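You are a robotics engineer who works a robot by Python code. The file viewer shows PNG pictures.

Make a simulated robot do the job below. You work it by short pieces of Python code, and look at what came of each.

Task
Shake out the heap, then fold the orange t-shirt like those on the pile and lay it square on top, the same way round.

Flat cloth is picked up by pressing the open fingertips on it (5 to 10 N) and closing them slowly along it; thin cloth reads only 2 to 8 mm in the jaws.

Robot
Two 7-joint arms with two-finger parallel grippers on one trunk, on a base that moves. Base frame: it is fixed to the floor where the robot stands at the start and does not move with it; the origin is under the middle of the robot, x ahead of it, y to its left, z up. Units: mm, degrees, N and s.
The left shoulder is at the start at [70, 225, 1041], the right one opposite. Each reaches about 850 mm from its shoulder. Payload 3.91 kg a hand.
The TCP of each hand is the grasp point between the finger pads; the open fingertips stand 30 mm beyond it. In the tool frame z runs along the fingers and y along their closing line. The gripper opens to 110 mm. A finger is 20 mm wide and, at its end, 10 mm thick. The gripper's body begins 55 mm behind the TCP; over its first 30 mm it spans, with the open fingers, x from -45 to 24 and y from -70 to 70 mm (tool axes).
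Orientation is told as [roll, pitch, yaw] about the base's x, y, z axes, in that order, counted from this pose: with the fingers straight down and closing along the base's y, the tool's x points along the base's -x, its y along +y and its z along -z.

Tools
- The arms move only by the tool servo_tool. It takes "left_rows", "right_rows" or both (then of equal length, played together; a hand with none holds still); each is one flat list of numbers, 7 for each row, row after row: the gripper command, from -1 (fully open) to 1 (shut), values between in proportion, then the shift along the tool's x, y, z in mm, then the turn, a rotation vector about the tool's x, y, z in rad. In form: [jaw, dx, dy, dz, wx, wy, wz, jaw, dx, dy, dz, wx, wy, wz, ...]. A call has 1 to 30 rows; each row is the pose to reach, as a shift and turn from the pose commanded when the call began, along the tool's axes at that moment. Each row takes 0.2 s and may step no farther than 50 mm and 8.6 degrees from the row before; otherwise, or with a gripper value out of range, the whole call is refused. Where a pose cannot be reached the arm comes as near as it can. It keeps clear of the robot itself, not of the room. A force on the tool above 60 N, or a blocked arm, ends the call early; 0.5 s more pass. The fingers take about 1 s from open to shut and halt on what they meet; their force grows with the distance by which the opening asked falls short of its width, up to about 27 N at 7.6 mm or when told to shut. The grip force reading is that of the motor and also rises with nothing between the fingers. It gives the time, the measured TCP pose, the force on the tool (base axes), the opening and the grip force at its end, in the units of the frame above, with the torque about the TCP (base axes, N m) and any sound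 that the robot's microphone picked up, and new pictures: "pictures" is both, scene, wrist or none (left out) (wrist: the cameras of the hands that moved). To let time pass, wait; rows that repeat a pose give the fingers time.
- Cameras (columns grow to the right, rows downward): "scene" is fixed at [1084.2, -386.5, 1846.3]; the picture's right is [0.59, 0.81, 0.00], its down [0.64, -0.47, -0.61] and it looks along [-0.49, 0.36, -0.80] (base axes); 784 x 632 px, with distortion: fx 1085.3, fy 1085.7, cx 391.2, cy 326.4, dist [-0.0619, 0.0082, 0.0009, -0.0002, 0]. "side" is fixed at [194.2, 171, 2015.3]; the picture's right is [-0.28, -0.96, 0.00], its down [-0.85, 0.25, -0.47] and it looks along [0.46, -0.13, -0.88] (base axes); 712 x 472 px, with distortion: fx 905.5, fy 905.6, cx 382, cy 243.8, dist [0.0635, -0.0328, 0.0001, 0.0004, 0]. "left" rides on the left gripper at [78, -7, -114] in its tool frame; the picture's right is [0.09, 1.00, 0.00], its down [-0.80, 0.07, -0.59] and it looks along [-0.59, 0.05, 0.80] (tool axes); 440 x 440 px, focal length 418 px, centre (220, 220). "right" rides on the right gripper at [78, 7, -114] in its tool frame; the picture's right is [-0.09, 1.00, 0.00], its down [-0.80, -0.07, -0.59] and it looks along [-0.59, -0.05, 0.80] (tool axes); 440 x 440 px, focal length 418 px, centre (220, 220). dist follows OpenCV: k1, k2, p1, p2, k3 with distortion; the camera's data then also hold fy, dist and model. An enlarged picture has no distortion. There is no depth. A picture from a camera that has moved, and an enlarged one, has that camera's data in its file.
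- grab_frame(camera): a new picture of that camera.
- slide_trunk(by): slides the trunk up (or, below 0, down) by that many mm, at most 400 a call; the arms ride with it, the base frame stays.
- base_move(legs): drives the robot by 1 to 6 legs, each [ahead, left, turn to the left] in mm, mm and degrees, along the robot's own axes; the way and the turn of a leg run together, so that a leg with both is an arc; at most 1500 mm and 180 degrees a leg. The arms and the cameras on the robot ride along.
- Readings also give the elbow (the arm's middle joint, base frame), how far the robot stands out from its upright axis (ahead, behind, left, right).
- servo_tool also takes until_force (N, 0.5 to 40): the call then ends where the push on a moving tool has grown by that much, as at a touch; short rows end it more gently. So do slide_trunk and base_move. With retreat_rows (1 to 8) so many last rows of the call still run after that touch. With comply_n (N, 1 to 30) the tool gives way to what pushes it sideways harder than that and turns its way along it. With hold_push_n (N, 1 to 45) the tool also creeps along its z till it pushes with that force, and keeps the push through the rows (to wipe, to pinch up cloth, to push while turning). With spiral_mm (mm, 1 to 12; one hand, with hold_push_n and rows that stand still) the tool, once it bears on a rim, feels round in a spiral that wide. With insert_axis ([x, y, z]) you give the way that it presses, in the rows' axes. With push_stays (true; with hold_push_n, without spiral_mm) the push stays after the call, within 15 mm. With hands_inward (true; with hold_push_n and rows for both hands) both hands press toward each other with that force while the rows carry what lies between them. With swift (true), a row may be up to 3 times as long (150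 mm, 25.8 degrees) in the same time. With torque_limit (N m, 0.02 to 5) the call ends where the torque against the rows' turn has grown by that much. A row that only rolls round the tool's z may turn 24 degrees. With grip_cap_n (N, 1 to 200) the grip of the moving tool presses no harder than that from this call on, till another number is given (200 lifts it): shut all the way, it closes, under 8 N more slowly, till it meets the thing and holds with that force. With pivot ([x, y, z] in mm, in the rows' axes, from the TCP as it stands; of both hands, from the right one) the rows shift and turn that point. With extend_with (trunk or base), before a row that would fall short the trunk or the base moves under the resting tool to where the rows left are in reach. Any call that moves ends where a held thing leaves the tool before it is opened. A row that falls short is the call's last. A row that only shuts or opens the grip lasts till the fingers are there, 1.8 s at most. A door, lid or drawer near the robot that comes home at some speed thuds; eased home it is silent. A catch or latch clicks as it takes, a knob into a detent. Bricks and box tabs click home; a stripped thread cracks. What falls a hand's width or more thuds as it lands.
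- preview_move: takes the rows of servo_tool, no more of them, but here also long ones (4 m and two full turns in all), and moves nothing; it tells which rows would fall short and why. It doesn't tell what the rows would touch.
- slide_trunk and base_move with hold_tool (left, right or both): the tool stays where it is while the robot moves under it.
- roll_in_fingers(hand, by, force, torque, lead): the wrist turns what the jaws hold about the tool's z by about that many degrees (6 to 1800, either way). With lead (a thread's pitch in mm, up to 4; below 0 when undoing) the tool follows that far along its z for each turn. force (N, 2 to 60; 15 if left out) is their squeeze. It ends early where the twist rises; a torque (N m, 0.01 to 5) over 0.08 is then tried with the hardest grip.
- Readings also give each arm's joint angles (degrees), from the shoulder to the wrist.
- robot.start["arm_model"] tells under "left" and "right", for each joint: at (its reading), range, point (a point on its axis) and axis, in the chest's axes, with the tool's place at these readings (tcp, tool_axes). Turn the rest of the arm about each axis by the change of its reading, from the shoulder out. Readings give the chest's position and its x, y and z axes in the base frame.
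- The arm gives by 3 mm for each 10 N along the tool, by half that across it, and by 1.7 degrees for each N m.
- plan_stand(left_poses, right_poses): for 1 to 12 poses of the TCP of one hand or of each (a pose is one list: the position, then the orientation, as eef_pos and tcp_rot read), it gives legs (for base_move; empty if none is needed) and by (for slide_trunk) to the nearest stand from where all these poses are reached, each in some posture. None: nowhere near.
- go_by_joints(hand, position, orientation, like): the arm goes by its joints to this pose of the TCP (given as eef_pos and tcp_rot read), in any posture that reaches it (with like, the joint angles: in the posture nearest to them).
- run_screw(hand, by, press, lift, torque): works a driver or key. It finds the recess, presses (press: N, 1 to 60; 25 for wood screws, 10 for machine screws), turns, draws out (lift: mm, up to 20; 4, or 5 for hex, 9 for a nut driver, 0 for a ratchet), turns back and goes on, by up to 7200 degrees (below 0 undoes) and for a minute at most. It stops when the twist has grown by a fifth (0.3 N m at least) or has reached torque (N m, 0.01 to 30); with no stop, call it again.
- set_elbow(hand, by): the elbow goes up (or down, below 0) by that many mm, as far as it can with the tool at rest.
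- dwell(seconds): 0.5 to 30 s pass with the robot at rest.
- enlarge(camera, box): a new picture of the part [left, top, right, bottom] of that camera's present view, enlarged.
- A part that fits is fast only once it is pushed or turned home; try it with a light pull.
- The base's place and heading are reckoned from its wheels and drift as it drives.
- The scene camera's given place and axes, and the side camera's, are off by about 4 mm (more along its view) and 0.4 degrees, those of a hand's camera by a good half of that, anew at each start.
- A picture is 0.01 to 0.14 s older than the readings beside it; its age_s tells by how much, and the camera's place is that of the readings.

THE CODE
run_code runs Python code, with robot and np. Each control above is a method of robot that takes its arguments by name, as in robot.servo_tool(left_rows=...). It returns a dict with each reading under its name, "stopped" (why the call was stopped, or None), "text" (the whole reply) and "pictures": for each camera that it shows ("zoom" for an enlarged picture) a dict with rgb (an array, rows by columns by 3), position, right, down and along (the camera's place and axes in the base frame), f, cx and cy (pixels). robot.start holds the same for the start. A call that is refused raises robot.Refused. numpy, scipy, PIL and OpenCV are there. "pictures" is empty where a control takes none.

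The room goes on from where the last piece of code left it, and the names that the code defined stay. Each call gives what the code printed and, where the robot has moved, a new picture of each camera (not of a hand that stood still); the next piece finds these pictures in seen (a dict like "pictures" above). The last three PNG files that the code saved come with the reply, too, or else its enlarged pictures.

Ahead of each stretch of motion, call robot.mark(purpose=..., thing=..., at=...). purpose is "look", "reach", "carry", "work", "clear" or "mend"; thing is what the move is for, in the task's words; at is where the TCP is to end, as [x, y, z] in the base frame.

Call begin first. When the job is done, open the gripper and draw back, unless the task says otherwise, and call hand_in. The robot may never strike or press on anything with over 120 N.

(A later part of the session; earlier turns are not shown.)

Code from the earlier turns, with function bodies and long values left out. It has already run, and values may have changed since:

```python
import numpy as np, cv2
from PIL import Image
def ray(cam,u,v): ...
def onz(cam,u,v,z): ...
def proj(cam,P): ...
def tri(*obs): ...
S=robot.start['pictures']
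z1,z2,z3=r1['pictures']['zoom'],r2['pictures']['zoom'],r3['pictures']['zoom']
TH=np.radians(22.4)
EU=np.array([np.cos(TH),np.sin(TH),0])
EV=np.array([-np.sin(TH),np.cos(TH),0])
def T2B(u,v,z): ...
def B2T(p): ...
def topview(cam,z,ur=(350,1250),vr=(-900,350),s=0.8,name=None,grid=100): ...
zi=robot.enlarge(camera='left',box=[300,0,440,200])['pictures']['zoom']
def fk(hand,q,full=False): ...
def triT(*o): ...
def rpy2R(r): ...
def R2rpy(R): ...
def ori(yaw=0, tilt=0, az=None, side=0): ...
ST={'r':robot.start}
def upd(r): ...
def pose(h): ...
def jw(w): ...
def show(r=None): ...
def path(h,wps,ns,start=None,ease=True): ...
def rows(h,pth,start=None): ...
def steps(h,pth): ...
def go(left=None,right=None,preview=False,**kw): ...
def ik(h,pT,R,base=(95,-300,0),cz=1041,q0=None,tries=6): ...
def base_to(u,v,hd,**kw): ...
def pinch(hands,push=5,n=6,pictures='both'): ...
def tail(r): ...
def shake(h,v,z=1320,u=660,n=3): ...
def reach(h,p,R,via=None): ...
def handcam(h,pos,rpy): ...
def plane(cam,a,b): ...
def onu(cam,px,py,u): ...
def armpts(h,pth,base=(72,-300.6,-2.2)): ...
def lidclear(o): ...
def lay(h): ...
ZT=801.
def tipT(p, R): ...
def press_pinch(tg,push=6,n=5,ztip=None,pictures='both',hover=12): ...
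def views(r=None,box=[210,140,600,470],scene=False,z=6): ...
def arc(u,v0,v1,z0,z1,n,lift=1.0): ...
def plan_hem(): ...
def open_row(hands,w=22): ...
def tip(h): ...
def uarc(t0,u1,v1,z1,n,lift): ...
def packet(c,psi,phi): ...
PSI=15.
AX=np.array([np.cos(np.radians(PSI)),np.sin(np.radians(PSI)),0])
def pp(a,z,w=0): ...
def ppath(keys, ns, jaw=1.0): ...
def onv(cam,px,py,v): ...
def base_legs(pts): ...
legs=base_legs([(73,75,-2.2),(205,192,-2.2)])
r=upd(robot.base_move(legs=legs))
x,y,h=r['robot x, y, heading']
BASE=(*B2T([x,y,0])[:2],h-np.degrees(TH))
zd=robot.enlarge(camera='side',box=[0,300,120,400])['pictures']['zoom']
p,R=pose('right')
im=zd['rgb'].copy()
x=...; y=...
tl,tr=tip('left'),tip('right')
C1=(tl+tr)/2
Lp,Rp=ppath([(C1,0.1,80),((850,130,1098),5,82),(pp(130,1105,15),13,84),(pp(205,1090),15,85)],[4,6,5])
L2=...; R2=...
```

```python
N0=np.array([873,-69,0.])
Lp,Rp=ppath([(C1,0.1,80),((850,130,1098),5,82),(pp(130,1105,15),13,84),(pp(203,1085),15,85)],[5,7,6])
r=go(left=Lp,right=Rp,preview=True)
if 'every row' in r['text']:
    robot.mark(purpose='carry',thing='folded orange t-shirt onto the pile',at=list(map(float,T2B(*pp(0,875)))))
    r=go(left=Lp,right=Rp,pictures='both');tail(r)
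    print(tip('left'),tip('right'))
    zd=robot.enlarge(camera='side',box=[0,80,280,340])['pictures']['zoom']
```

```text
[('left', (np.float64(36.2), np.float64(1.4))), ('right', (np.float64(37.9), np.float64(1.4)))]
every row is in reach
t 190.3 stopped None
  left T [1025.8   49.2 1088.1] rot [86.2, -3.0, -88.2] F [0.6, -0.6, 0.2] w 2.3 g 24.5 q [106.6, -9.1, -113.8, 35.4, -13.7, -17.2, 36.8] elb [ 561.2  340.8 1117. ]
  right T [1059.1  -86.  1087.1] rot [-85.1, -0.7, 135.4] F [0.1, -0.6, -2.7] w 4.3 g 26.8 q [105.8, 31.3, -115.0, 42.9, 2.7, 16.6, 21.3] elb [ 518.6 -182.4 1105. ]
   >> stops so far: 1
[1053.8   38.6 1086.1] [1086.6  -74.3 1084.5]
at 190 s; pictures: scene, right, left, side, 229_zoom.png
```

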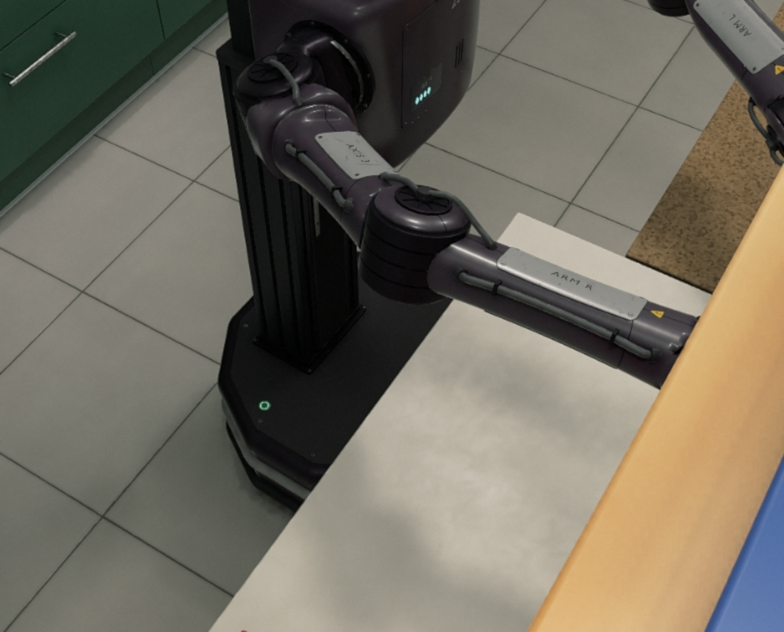

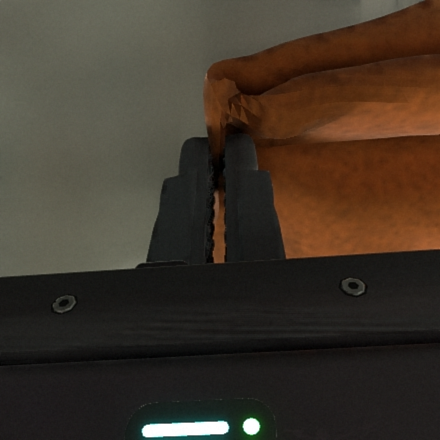

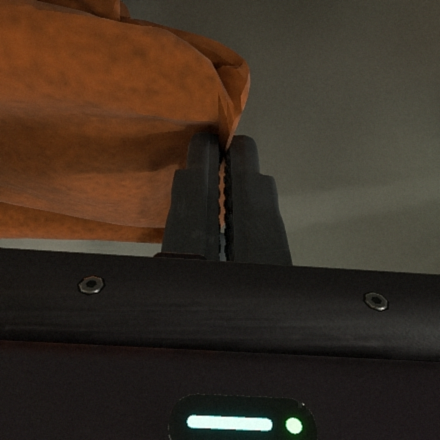

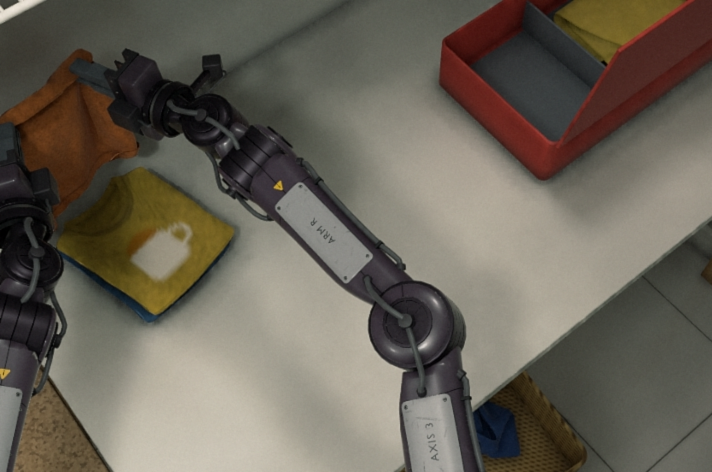

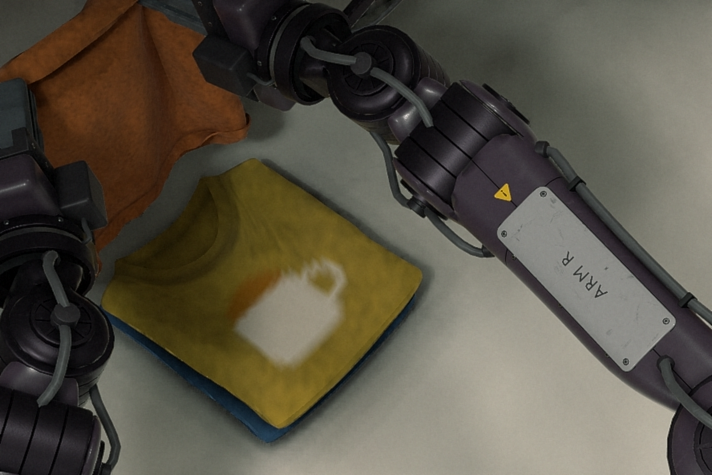

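```python
def P2(p): p=np.array(p)-np.array([870,-73,0]); return np.array([p@AX,p@np.array([-AX[1],AX[0],0]),p[2]])
print('hem R',P2(B2T(onz(zd,247,130,893))),'hem mid',P2(B2T(onz(zd,178,155,885))),'hem L',P2(B2T(onz(zd,95,250,893))))
print('pile',[P2(B2T(onz(z1,*p,836))).round(0) for p in [(382,411),(577,205),(137,240),(347,42),(157,181),(275,67)]])
L2,R2=ppath([(pp(203,1085),15,85),(pp(202,1042),15,85),(pp(150,988),15,79),(pp(82,920),15,68),(pp(34,872),15,58)],[3,5,5,5])
r=go(left=L2,right=R2,preview=True)
if 'every row' in r['text']:
    r=go(left=L2,right=R2,pictures='both');tail(r)
    print(P2(tip('left')),P2(tip('right')))
    zd=robot.enlarge(camera='side',box=[20,130,280,350])['pictures']['zoom']
```

```text
hem R [179.1 -84.4 893. ] hem mid [212.6 -36.2 885. ] hem L [196.5  68.3 893. ]
pile [array([  3.,  83., 836.]), array([  1., -84., 836.]), array([195.,  87., 836.]), array([191., -88., 836.]), array([214.,  52., 836.]), array([214., -48., 836.])]
[('left', (np.float64(19.6), np.float64(2.5))), ('right', (np.float64(19.6), np.float64(2.5)))]
every row is in reach
t 196.0 stopped None
  left T [864.3  11.4 886.9] rot [63.2, -17.6, -83.6] F [1.8, -0.4, -0.7] w 2.3 g 24.2 q [97.2, 1.9, -104.1, 74.7, -31.7, -37.2, 57.2] elb [ 578.2  397.7 1074. ]
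  right T [ 898.9 -128.6  885.1] rot [-58.6, -4.5, 134.7] F [0.9, 0.5, -0.1] w 4.3 g 27.3 q [109.4, 59.9, -121.2, 85.6, -16.8, 7.6, 12.9] elb [ 416.1 -289.4 1087. ]
   >> stops so far: 1
[ 37.2  65.7 874. ] [ 38.8 -56.7 869.5]
at 196 s; pictures: scene, right, left, side, 233_zoom.png
```

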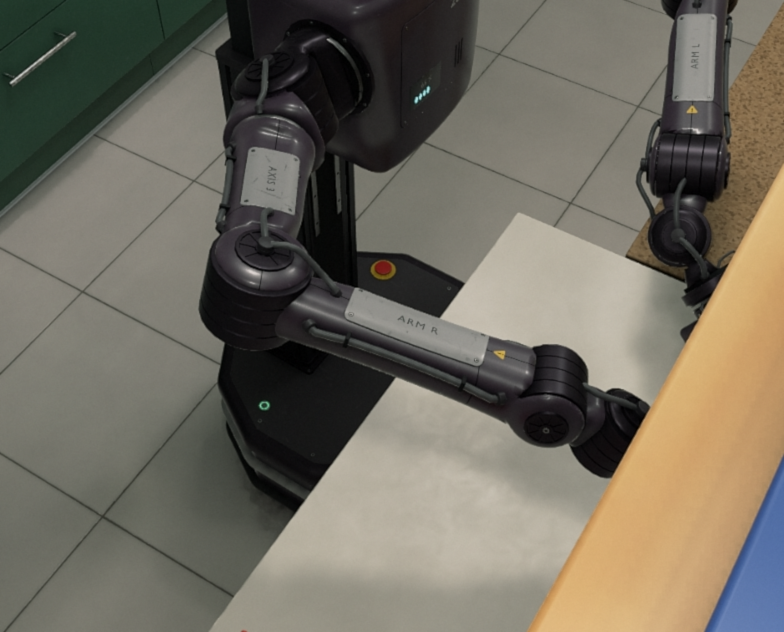

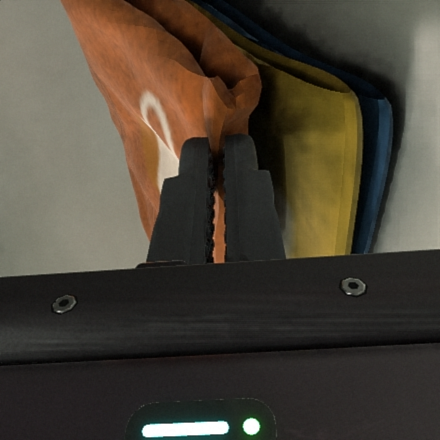

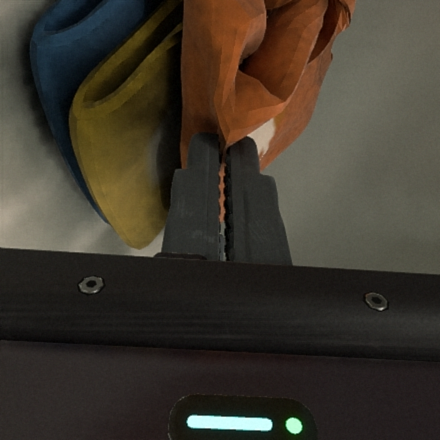

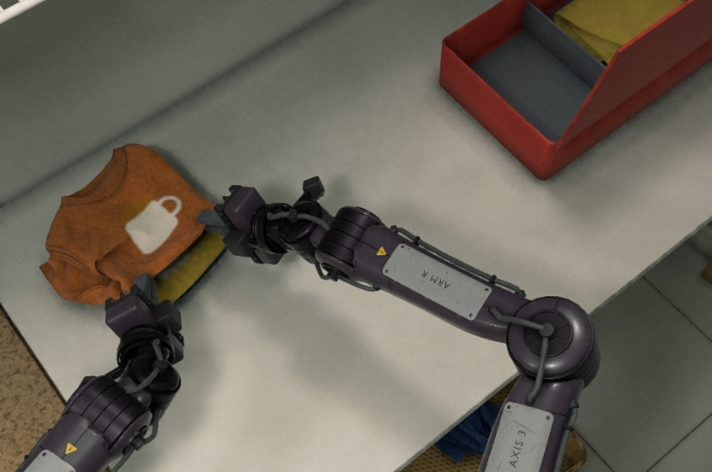

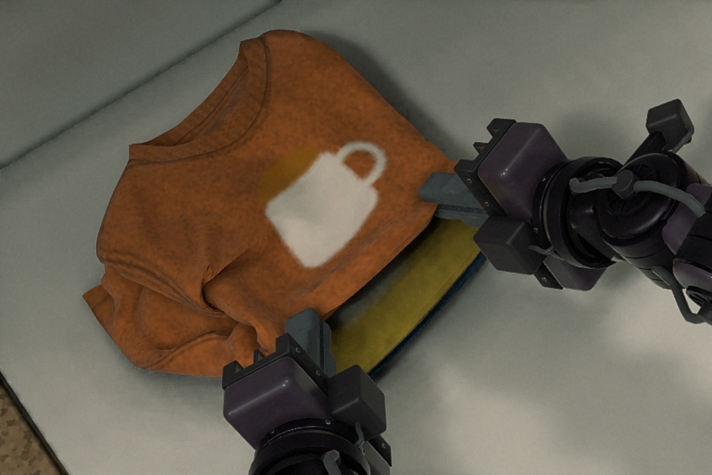

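```python
za_=robot.enlarge(camera='side',box=[30,205,160,320])['pictures']['zoom']
zb_=robot.enlarge(camera='left',box=[120,0,400,220])['pictures']['zoom']
def pileview(cam,z,name,s=2.6):
    A=np.arange(300,-60,-1/s);W=np.arange(200,-160,-1/s);AA,WW=np.meshgrid(A,W,indexing='ij')
    wv=np.array([-AX[1],AX[0],0]);T=np.array([870,-73,z])+AA[...,None]*AX+WW[...,None]*wv
    Pb=T[...,0:1]*EU+T[...,1:2]*EV+np.array([0,0,z])
    px=proj(cam,Pb.reshape(-1,3)).reshape(*AA.shape,2).astype(np.float32)
    im=cv2.remap(np.ascontiguousarray(cam['rgb']),px[...,0],px[...,1],cv2.INTER_CUBIC)
    out=np.array([(3,83),(195,87),(214,52),(214,-48),(191,-88),(1,-84)])
    cv2.polylines(im,[np.stack([(200-out[:,1])*s,(300-out[:,0])*s],1).astype(np.int32)],True,(0,255,0),1)
    for a in range(-50,300,50): cv2.putText(im,str(a),(2,int((300-a)*s)),0,0.4,(255,255,255),1);cv2.line(im,(25,int((300-a)*s)),(40,int((300-a)*s)),(255,255,255),1)
    for w in range(-150,200,50): cv2.putText(im,str(w),(int((200-w)*s),12),0,0.4,(255,255,255),1);cv2.line(im,(int((200-w)*s),14),(int((200-w)*s),28),(255,255,255),1)
    Image.fromarray(im).save(name)
pileview(zd,868,'a.png');Image.fromarray(za_['rgb']).save('b.png');Image.fromarray(zb_['rgb']).resize((880,880)).save('c.png')
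```

```text
at 196 s; pictures: a.png, b.png, c.png
```

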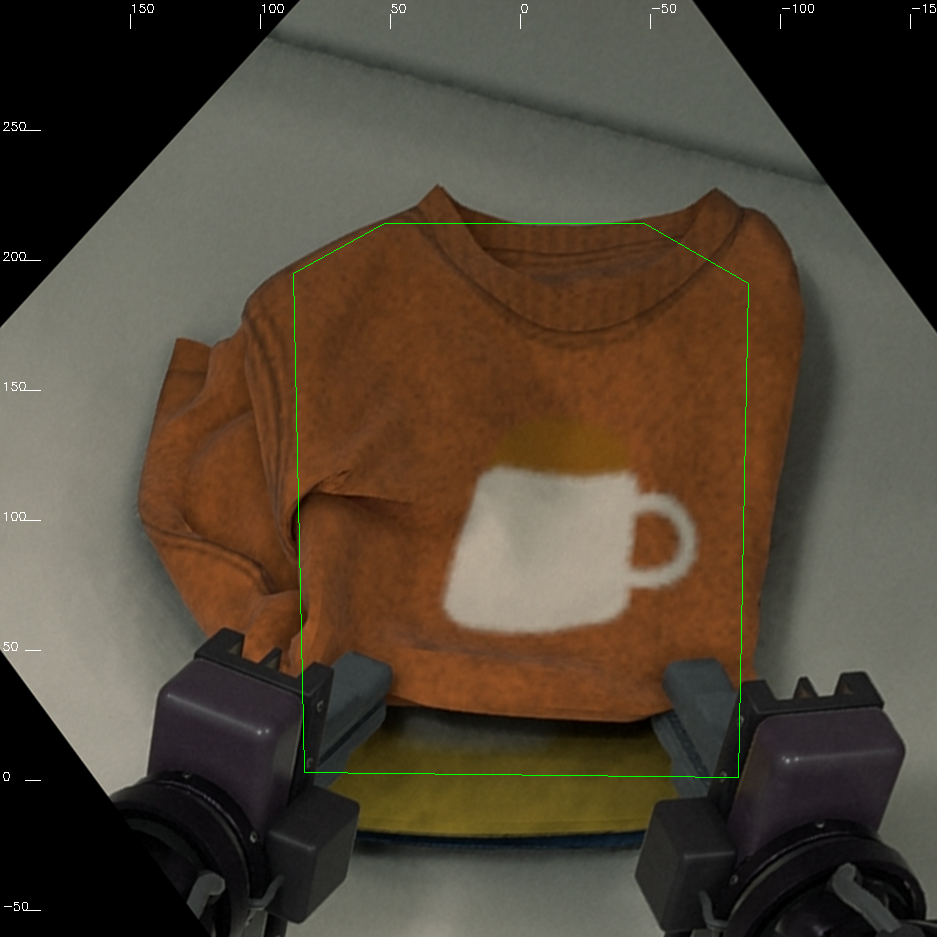

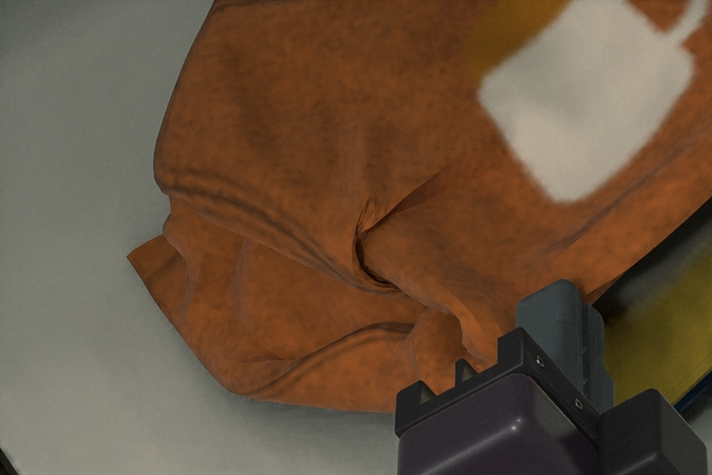

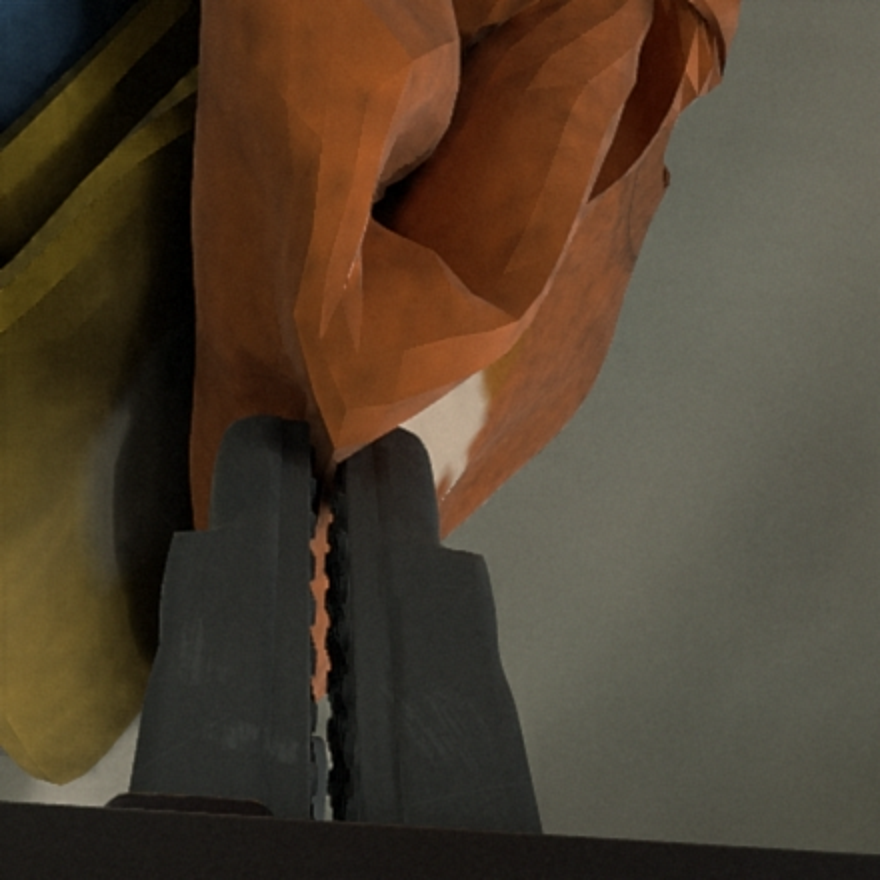

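```python
Lp,Rp=ppath([(pp(34,872),15,58),(pp(85,935),15,68),(pp(150,1015),15,79),(pp(175,1100),14,83),((870,110,1115),6,80),((800,215,1100),0,72)],[3,4,4,7,5])
r=go(left=Lp,right=Rp,preview=True)
if 'every row' in r['text']:
    robot.mark(purpose='mend',thing='orange t-shirt (left flap came open)',at=list(map(float,T2B(775,215,1105))))
    r=go(left=Lp,right=Rp,pictures='both');tail(r)
    zd=robot.enlarge(camera='side',box=[40,150,250,340])['pictures']['zoom'];pileview(zd,836,'a.png')
```

```text
[('left', (np.float64(40.1), np.float64(3.9))), ('right', (np.float64(42.5), np.float64(3.9)))]
every row is in reach
t 201.9 stopped None
  left T [ 774.9  293.4 1108.3] rot [75.4, -10.6, -101.5] F [0.8, 0.4, -0.7] w 2.3 g 23.9 q [133.9, 64.6, -111.5, 120.6, -27.5, -8.0, 38.9] elb [ 398.3  675.1 1137. ]
  right T [ 772.   150.2 1107.2] rot [-72.2, -2.6, 120.5] F [0.2, 0.8, -1.4] w 4.3 g 27.0 q [130.7, 30.3, -98.0, 112.9, -65.8, -32.0, 73.7] elb [ 466.9 -174.1 1214. ]
   >> stops so far: 1
at 202 s; pictures: scene, right, left, side, a.png
```

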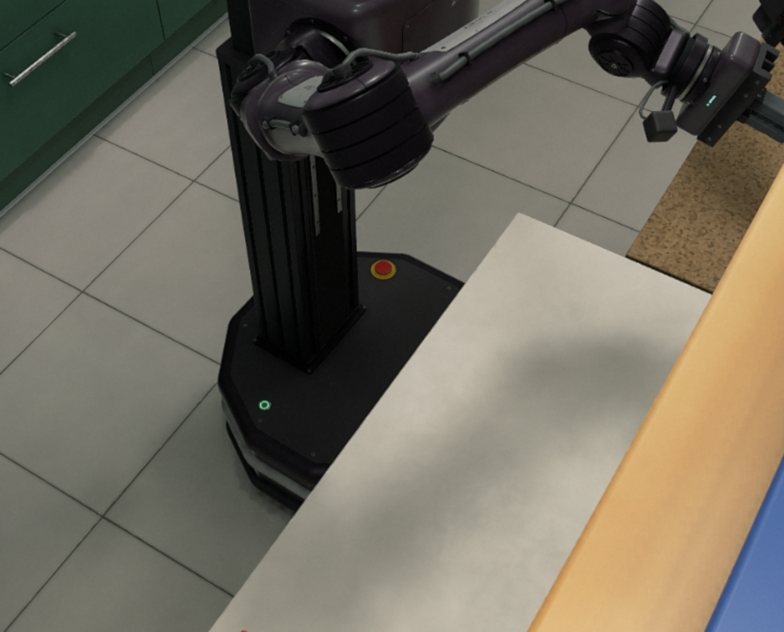

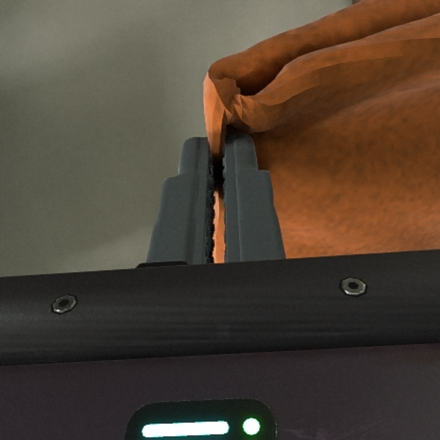

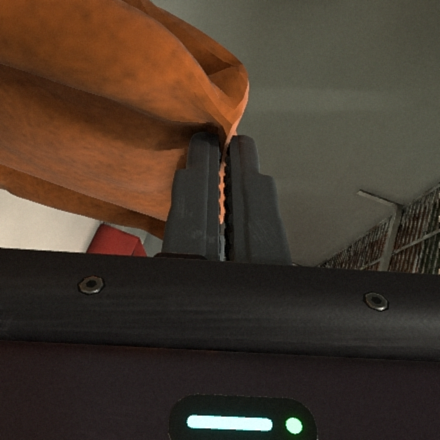

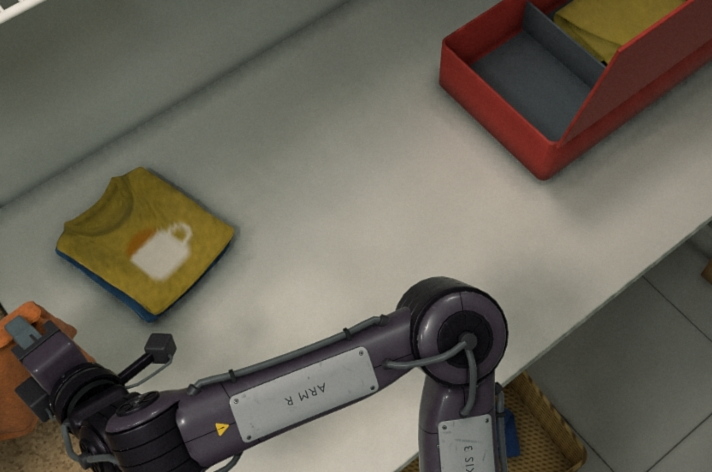

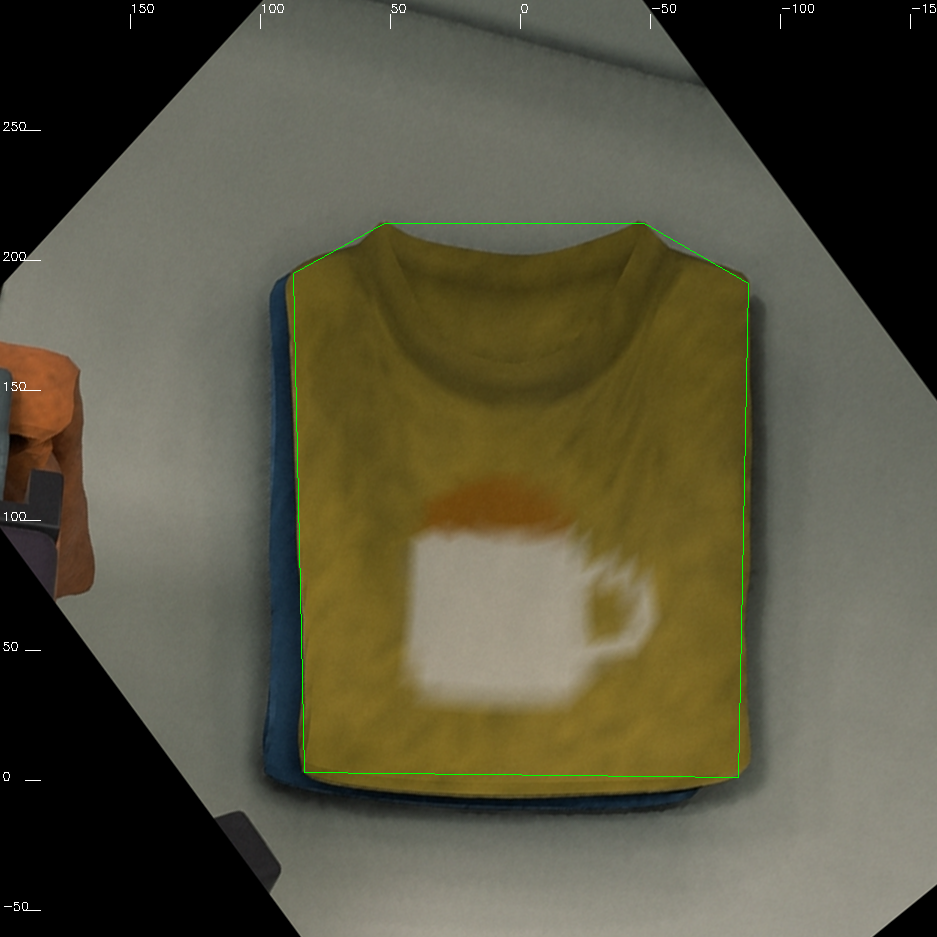

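```python
legs=base_legs([(74,75,-2.1),(72,-265,-2.1)]);print(legs)
robot.mark(purpose='mend',thing='orange t-shirt (back to the table)',at=list(map(float,T2B(646,-240,1105))))
r=upd(robot.base_move(legs=legs));show(r);tail(r)
x,y,h=r['robot x, y, heading'];BASE=(*B2T([x,y,0])[:2],h-np.degrees(TH));print(BASE,tip('left'),tip('right'))
zs=robot.enlarge(camera='scene',box=[400,260,660,590])['pictures']['zoom']
zd=robot.enlarge(camera='side',box=[240,170,470,380])['pictures']['zoom']
```

```text
[[-122.01083404043965, -124.14042550839898, -3.552713678800501e-15], [10.460204172671823, -339.84494130215626, 0.0]]
t 205.8 stopped None
  left T [ 650.  -166.3 1108. ] rot [75.4, -10.6, -101.2] F [0.3, 1.6, -1.3] w 2.3 g 23.7 q [133.8, 64.6, -111.5, 120.6, -27.5, -8.1, 38.9] elb [ 270.9  213.9 1137. ]
  right T [ 648.3 -309.5 1107.3] rot [-72.2, -2.6, 120.8] F [-1.2, 0.3, -2.2] w 4.3 g 27.3 q [130.6, 30.3, -98.0, 112.8, -65.8, -32.0, 73.5] elb [ 344.9 -635.4 1214. ]
   >> stops so far: 1
(np.float64(77.77145014571991), np.float64(-265.0342837110546), np.float64(-1.5)) [ 673.4 -183.6 1100.6] [ 676.5 -304.9 1098.1]
at 206 s; pictures: scene, right, left, side, 242_zoom.png, 243_zoom.png
```

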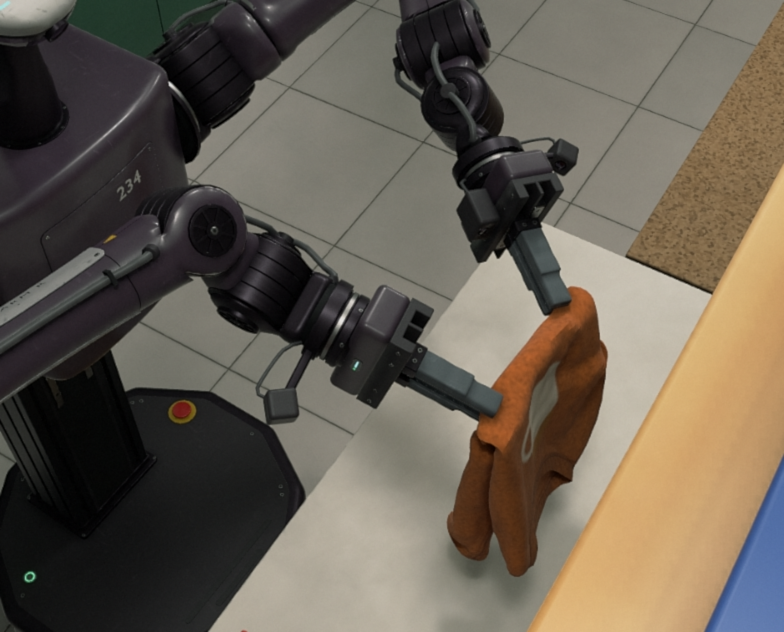

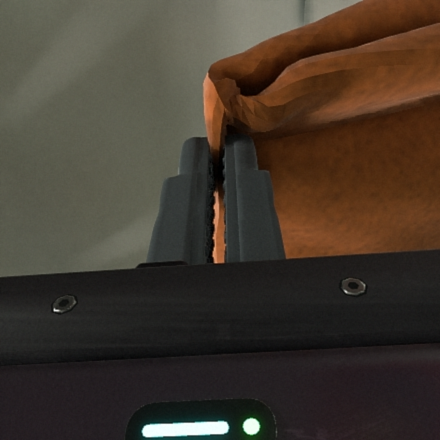

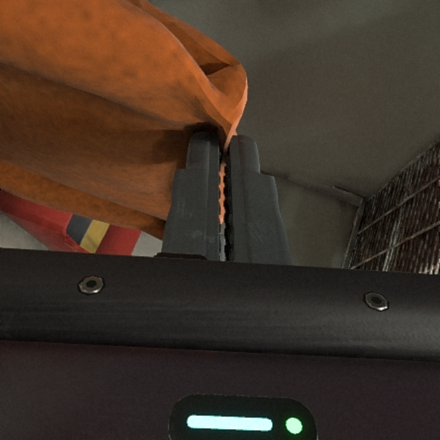

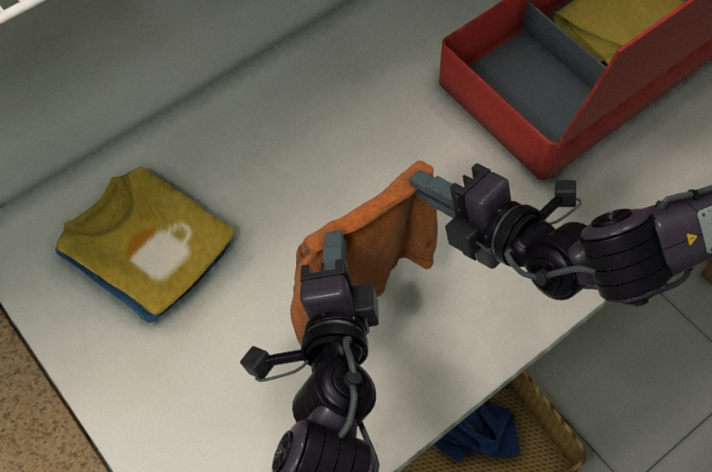

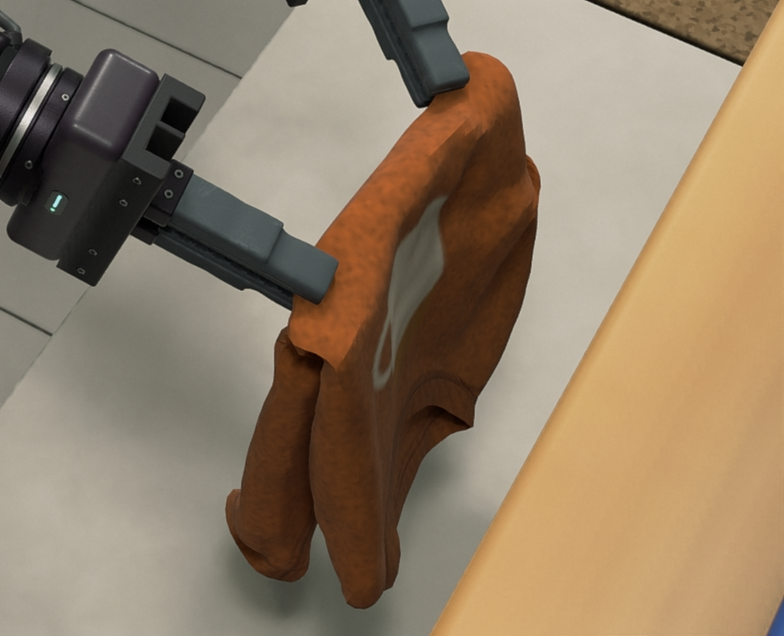

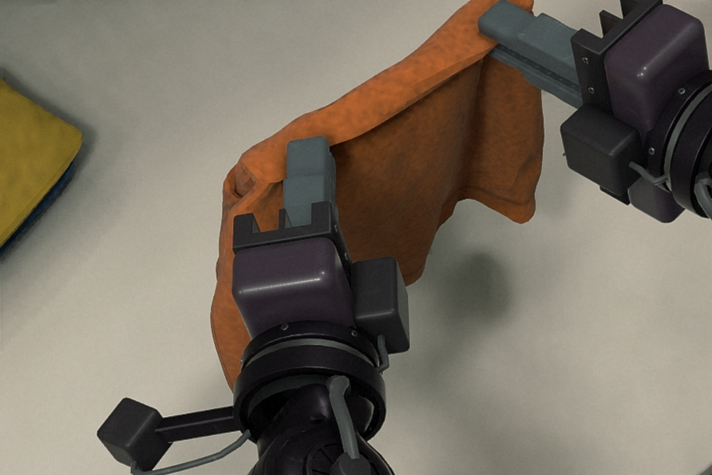

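```python
C2=(tip('left')+tip('right'))/2
Lp,Rp=ppath([(C2,0.5,72),((560,-262,1055),0,58),((545,-265,985),0,52),((635,-265,900),0,28),((712,-265,832),0,6)],[5,4,5,5])
r=go(left=Lp,right=Rp,preview=True)
if 'every row' in r['text']:
    robot.mark(purpose='mend',thing='orange t-shirt (lay down to reopen)',at=list(map(float,T2B(710,-265,860))))
    r=go(left=Lp,right=Rp,pictures='both');tail(r);views(scene=True,z=10)
```

```text
[('left', (np.float64(31.4), np.float64(5.6))), ('right', (np.float64(31.8), np.float64(5.6)))]
every row is in reach
t 212.1 stopped None
  left T [ 709.8 -187.7  858.2] rot [7.9, -35.2, -72.1] F [-0.6, 0.4, 1.6] w 2.3 g 23.6 q [110.3, 32.6, -118.6, 75.6, -41.2, 38.7, 59.1] elb [ 407.5   93.9 1123. ]
  right T [ 707.8 -328.5  860. ] rot [-6.5, -8.5, 113.5] F [-0.6, -0.1, 0.4] w 3.9 g 26.9 q [112.0, 7.5, -117.7, 59.7, -67.3, 31.3, 54.1] elb [ 422.9 -524.8 1145. ]
   >> stops so far: 1
at 212 s; pictures: scene, right, left, side, b.png, a.png
```

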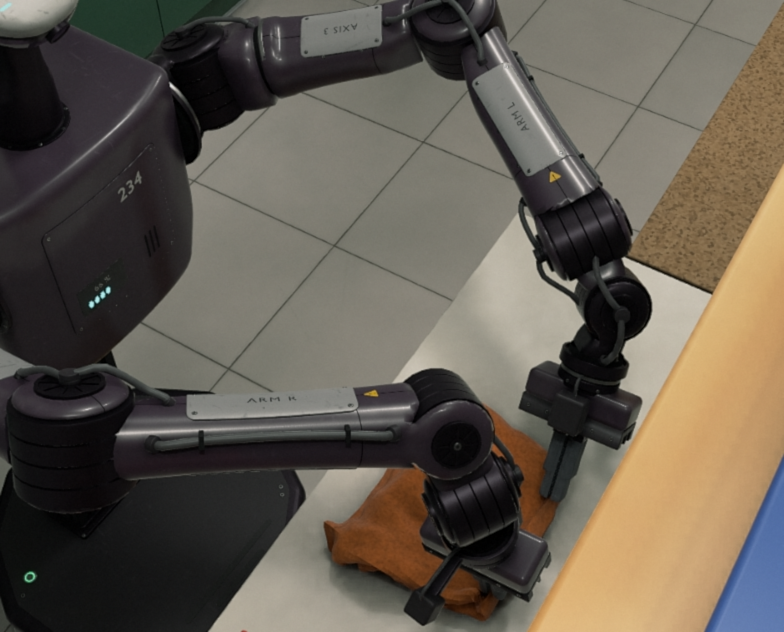

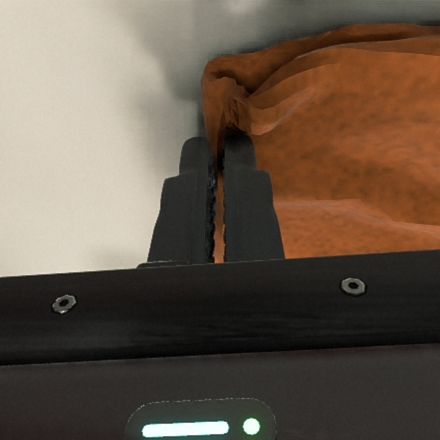

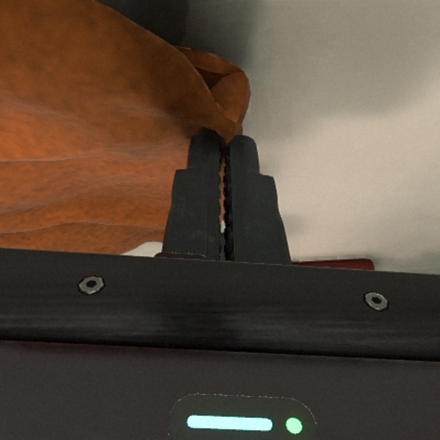

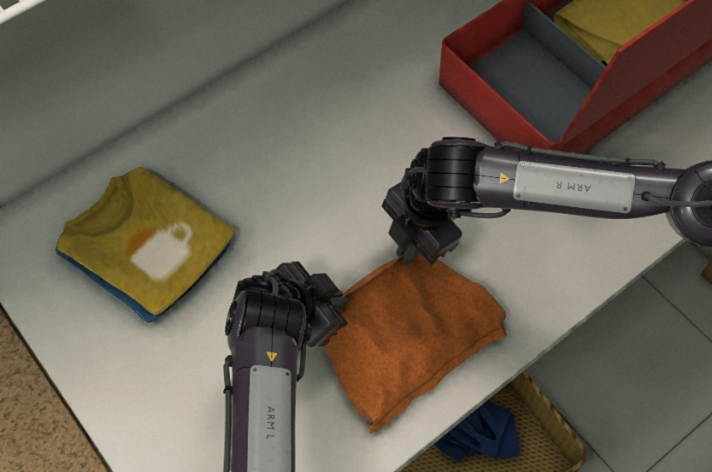

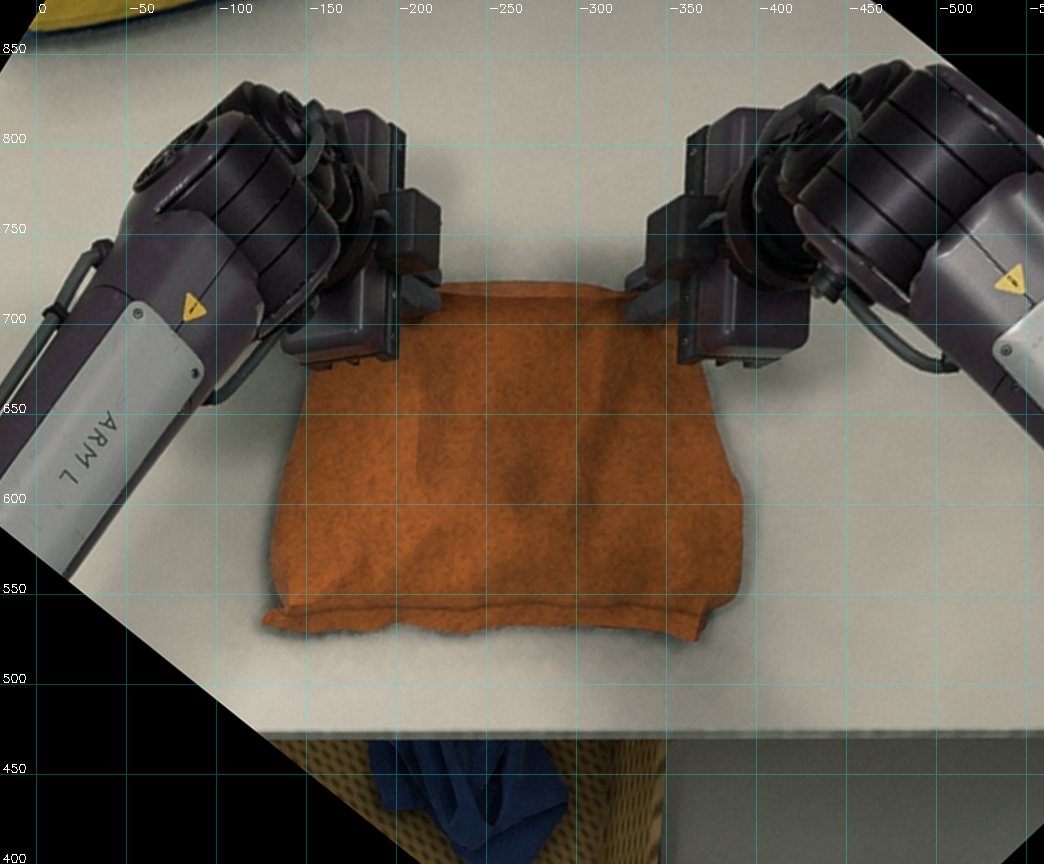

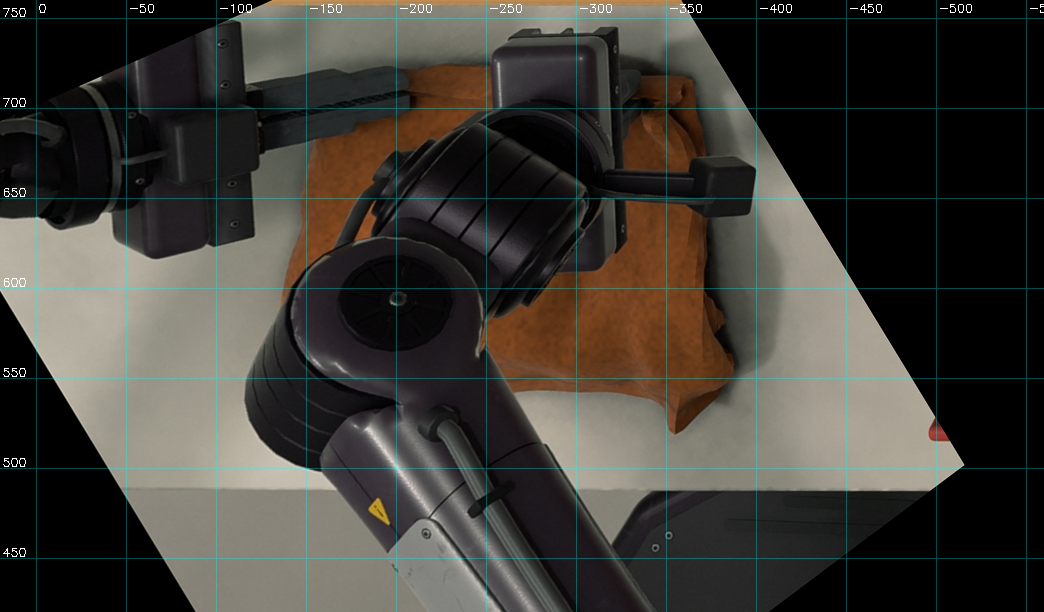

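```python
r=open_row(['left','right'],30)
QL=ori(-90,8);QR=ori(90,8)
robot.mark(purpose='mend',thing='orange t-shirt hem corners',at=list(map(float,T2B(530,-250,890))))
Lp=path('left',[((708,-180,900),ori(-92,30),jw(36)),(tipT((620,-160,895),ori(-91,18)),ori(-91,18),jw(44)),(tipT((530,-143,865),QL),QL,jw(44))],[3,4,4])
Rp=path('right',[((706,-332,905),ori(91,8),jw(36)),(tipT((620,-345,895),QR),QR,jw(44)),(tipT((527,-356,865),QR),QR,jw(44))],[3,4,4])
r=go(left=Lp,right=Rp,preview=True)
if 'every row' in r['text']:
    r=go(left=Lp,right=Rp,pictures='both');tail(r)
    a=topview(r['pictures']['left'],ZT+8,ur=(480,620),vr=(-260,-100),s=4,grid=20);b=topview(r['pictures']['right'],ZT+8,ur=(480,620),vr=(-420,-260),s=4,grid=20)
    Image.fromarray(np.hstack([a,b])).save('c.png')
    zs=robot.enlarge(camera='scene',box=[300,380,580,632])['pictures']['zoom'];Image.fromarray(zs['rgb']).save('a.png')
```

```text
t 213.1 stopped None
  left T [ 710.3 -187.5  858.3] rot [7.3, -35.5, -71.8] F [-0.6, 0.0, 0.7] w 30.0 g 0.1 q [110.1, 32.5, -118.5, 75.1, -41.2, 39.4, 59.1] elb [ 407.5   93.8 1122. ]
  right T [ 707.8 -329.1  860.1] rot [-6.5, -8.5, 113.5] F [-0.3, 0.2, 0.3] w 29.6 g 0.0 q [112.1, 7.5, -117.8, 59.8, -67.4, 31.3, 54.1] elb [ 422.9 -524.8 1145. ]
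[('left', (np.float64(30.1), np.float64(3.0))), ('right', (np.float64(30.2), np.float64(2.2)))]
every row is in reach
t 215.9 stopped None
  left T [ 529.6 -139.1  894. ] rot [0.2, -7.8, -67.6] F [0.3, -0.2, 0.1] w 44.9 g 0.1 q [135.2, 38.5, -123.8, 113.4, -64.9, 31.9, 74.8] elb [ 339.5  122.9 1208. ]
  right T [ 527.  -359.6  894.8] rot [0.1, -7.7, 112.1] F [0.1, -0.1, 0.3] w 43.7 g 0.2 q [127.2, 30.2, -113.6, 108.1, -68.0, 30.7, 77.6] elb [ 357.1 -637.2 1198. ]
   >> stops so far: 1
at 216 s; pictures: scene, right, left, side, c.png, a.png
```

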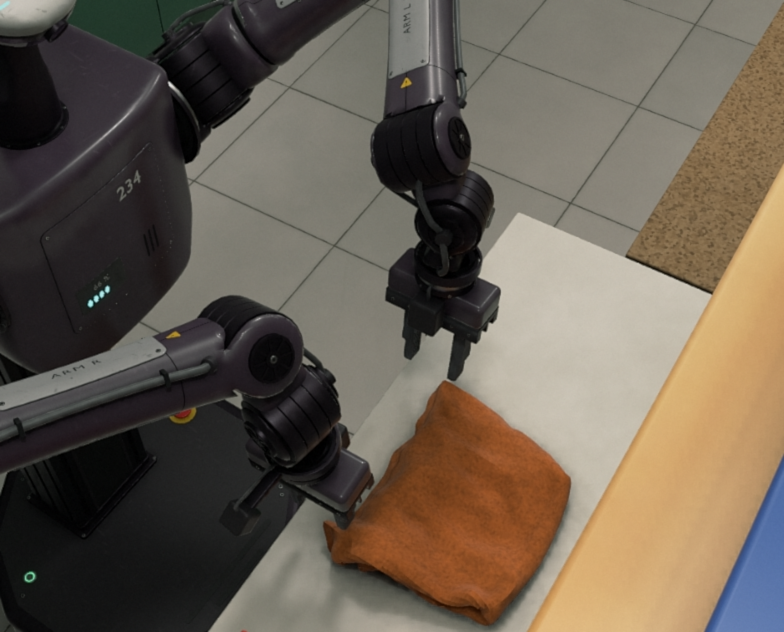

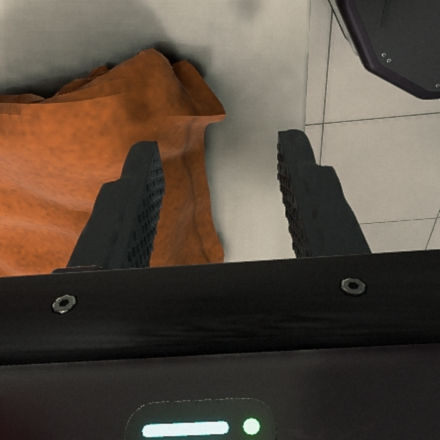

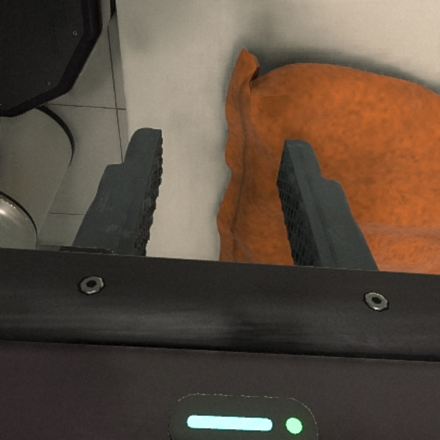

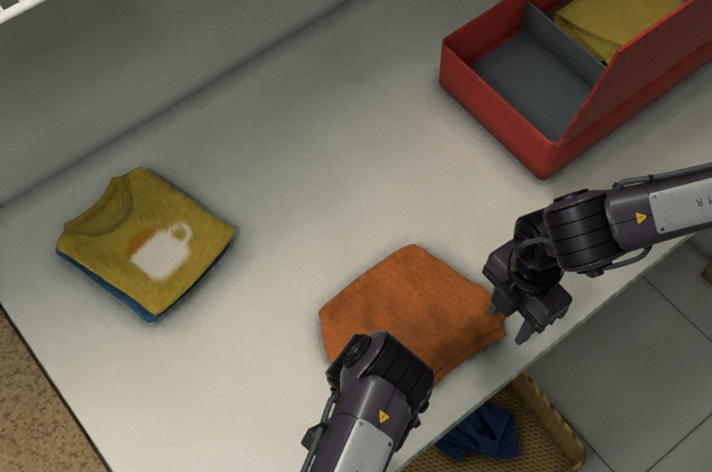

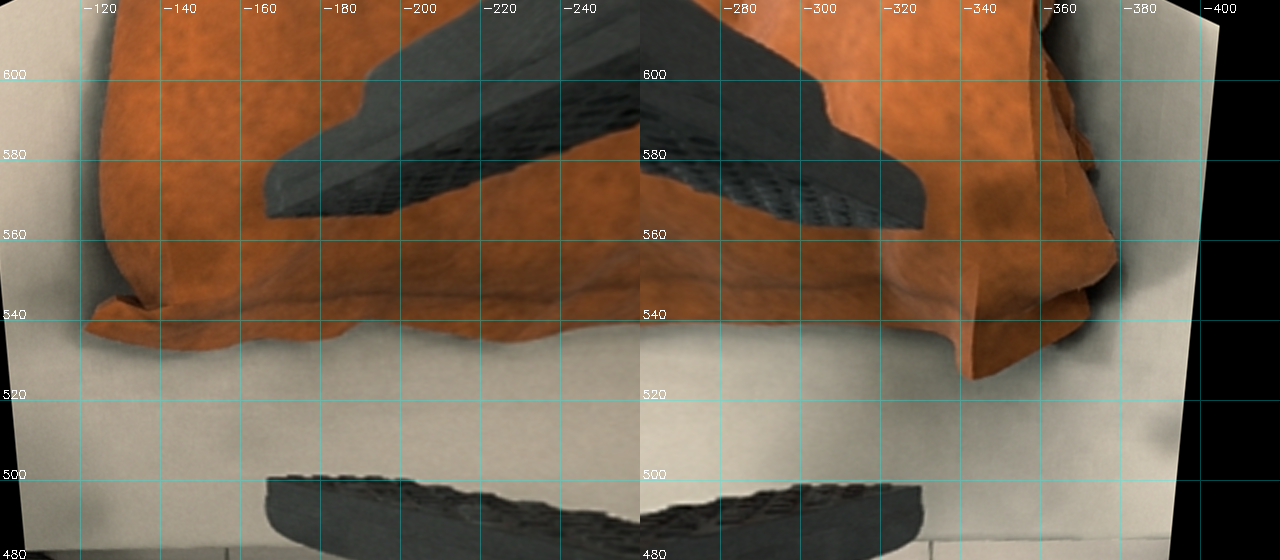

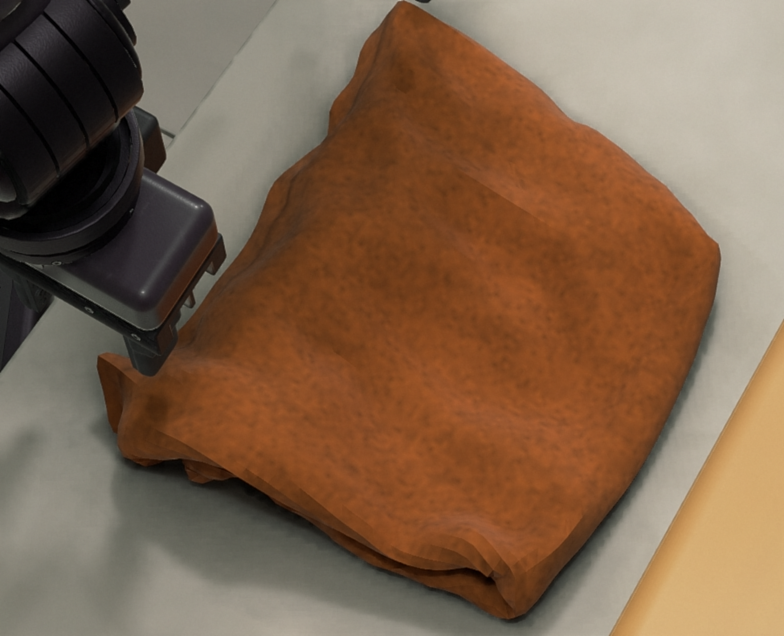

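```python
QL=ori(-90,3)
r=press_pinch({'left':((531,-134),QL)},ztip=802.3,hover=16,pictures='none')
robot.mark(purpose='mend',thing='orange t-shirt (unroll the hem)',at=list(map(float,T2B(512,-20,850))))
Lp=path('left',[((530,-130,838),None,None),((522,-85,848),None,None),((512,-20,850),None,None)],[2,3,4])
r=go(left=Lp,pictures='both');tail(r)
zr=robot.enlarge(camera='right',box=[0,0,330,300])['pictures']['zoom']
topview(zr,ZT+6,ur=(470,620),vr=(-420,-240),s=4,grid=20,name='c.png')
zs=robot.enlarge(camera='scene',box=[300,300,620,620])['pictures']['zoom'];Image.fromarray(zs['rgb']).save('a.png')
```

```text
t 217.5 stopped None
  left T [ 530.7 -132.7  832.5] rot [0.2, -3.1, -67.7] F [0.1, -0.3, 3.2] w 44.9 g 0.1 q [128.3, 35.3, -126.6, 113.3, -63.2, 23.5, 75.6] elb [ 365.1  109.1 1189. ]
  right T [ 526.9 -360.   895.3] rot [0.1, -7.7, 112.2] F [0.3, 0.1, -0.4] w 43.7 g 0.0 q [127.3, 30.3, -113.6, 108.1, -68.1, 30.9, 77.5] elb [ 357.1 -637.2 1198. ]
   >> stops so far: 1
t 220.7 stopped None
  left T [ 531.  -132.7  832.2] rot [0.2, -3.0, -67.7] F [0.4, 0.3, 5.6] w 4.3 g 25.0 q [128.2, 35.3, -126.6, 113.2, -63.3, 23.6, 75.4] elb [ 366.   108.7 1189. ]
  right T [ 526.8 -360.1  895.4] rot [0.1, -7.7, 112.2] F [0.1, 0.0, -0.4] w 43.7 g 0.0 q [127.3, 30.2, -113.6, 108.1, -68.1, 30.9, 77.5] elb [ 357.1 -637.2 1198. ]
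   >> stops so far: 1
t 222.9 stopped None
  left T [511.  -19.9 847.5] rot [0.0, -3.1, -67.7] F [1.7, -1.9, 0.0] w 4.3 g 24.9 q [138.6, 54.0, -135.6, 118.1, -71.5, 22.9, 58.6] elb [ 294.6  184.7 1173. ]
  right T [ 526.9 -359.4  895.4] rot [0.1, -7.7, 112.2] F [-0.2, -0.3, -0.9] w 43.7 g 0.1 q [127.3, 30.2, -113.6, 108.0, -68.1, 30.9, 77.5] elb [ 357.1 -637.2 1197. ]
   >> stops so far: 1
at 223 s; pictures: scene, left, side, c.png, a.png
```

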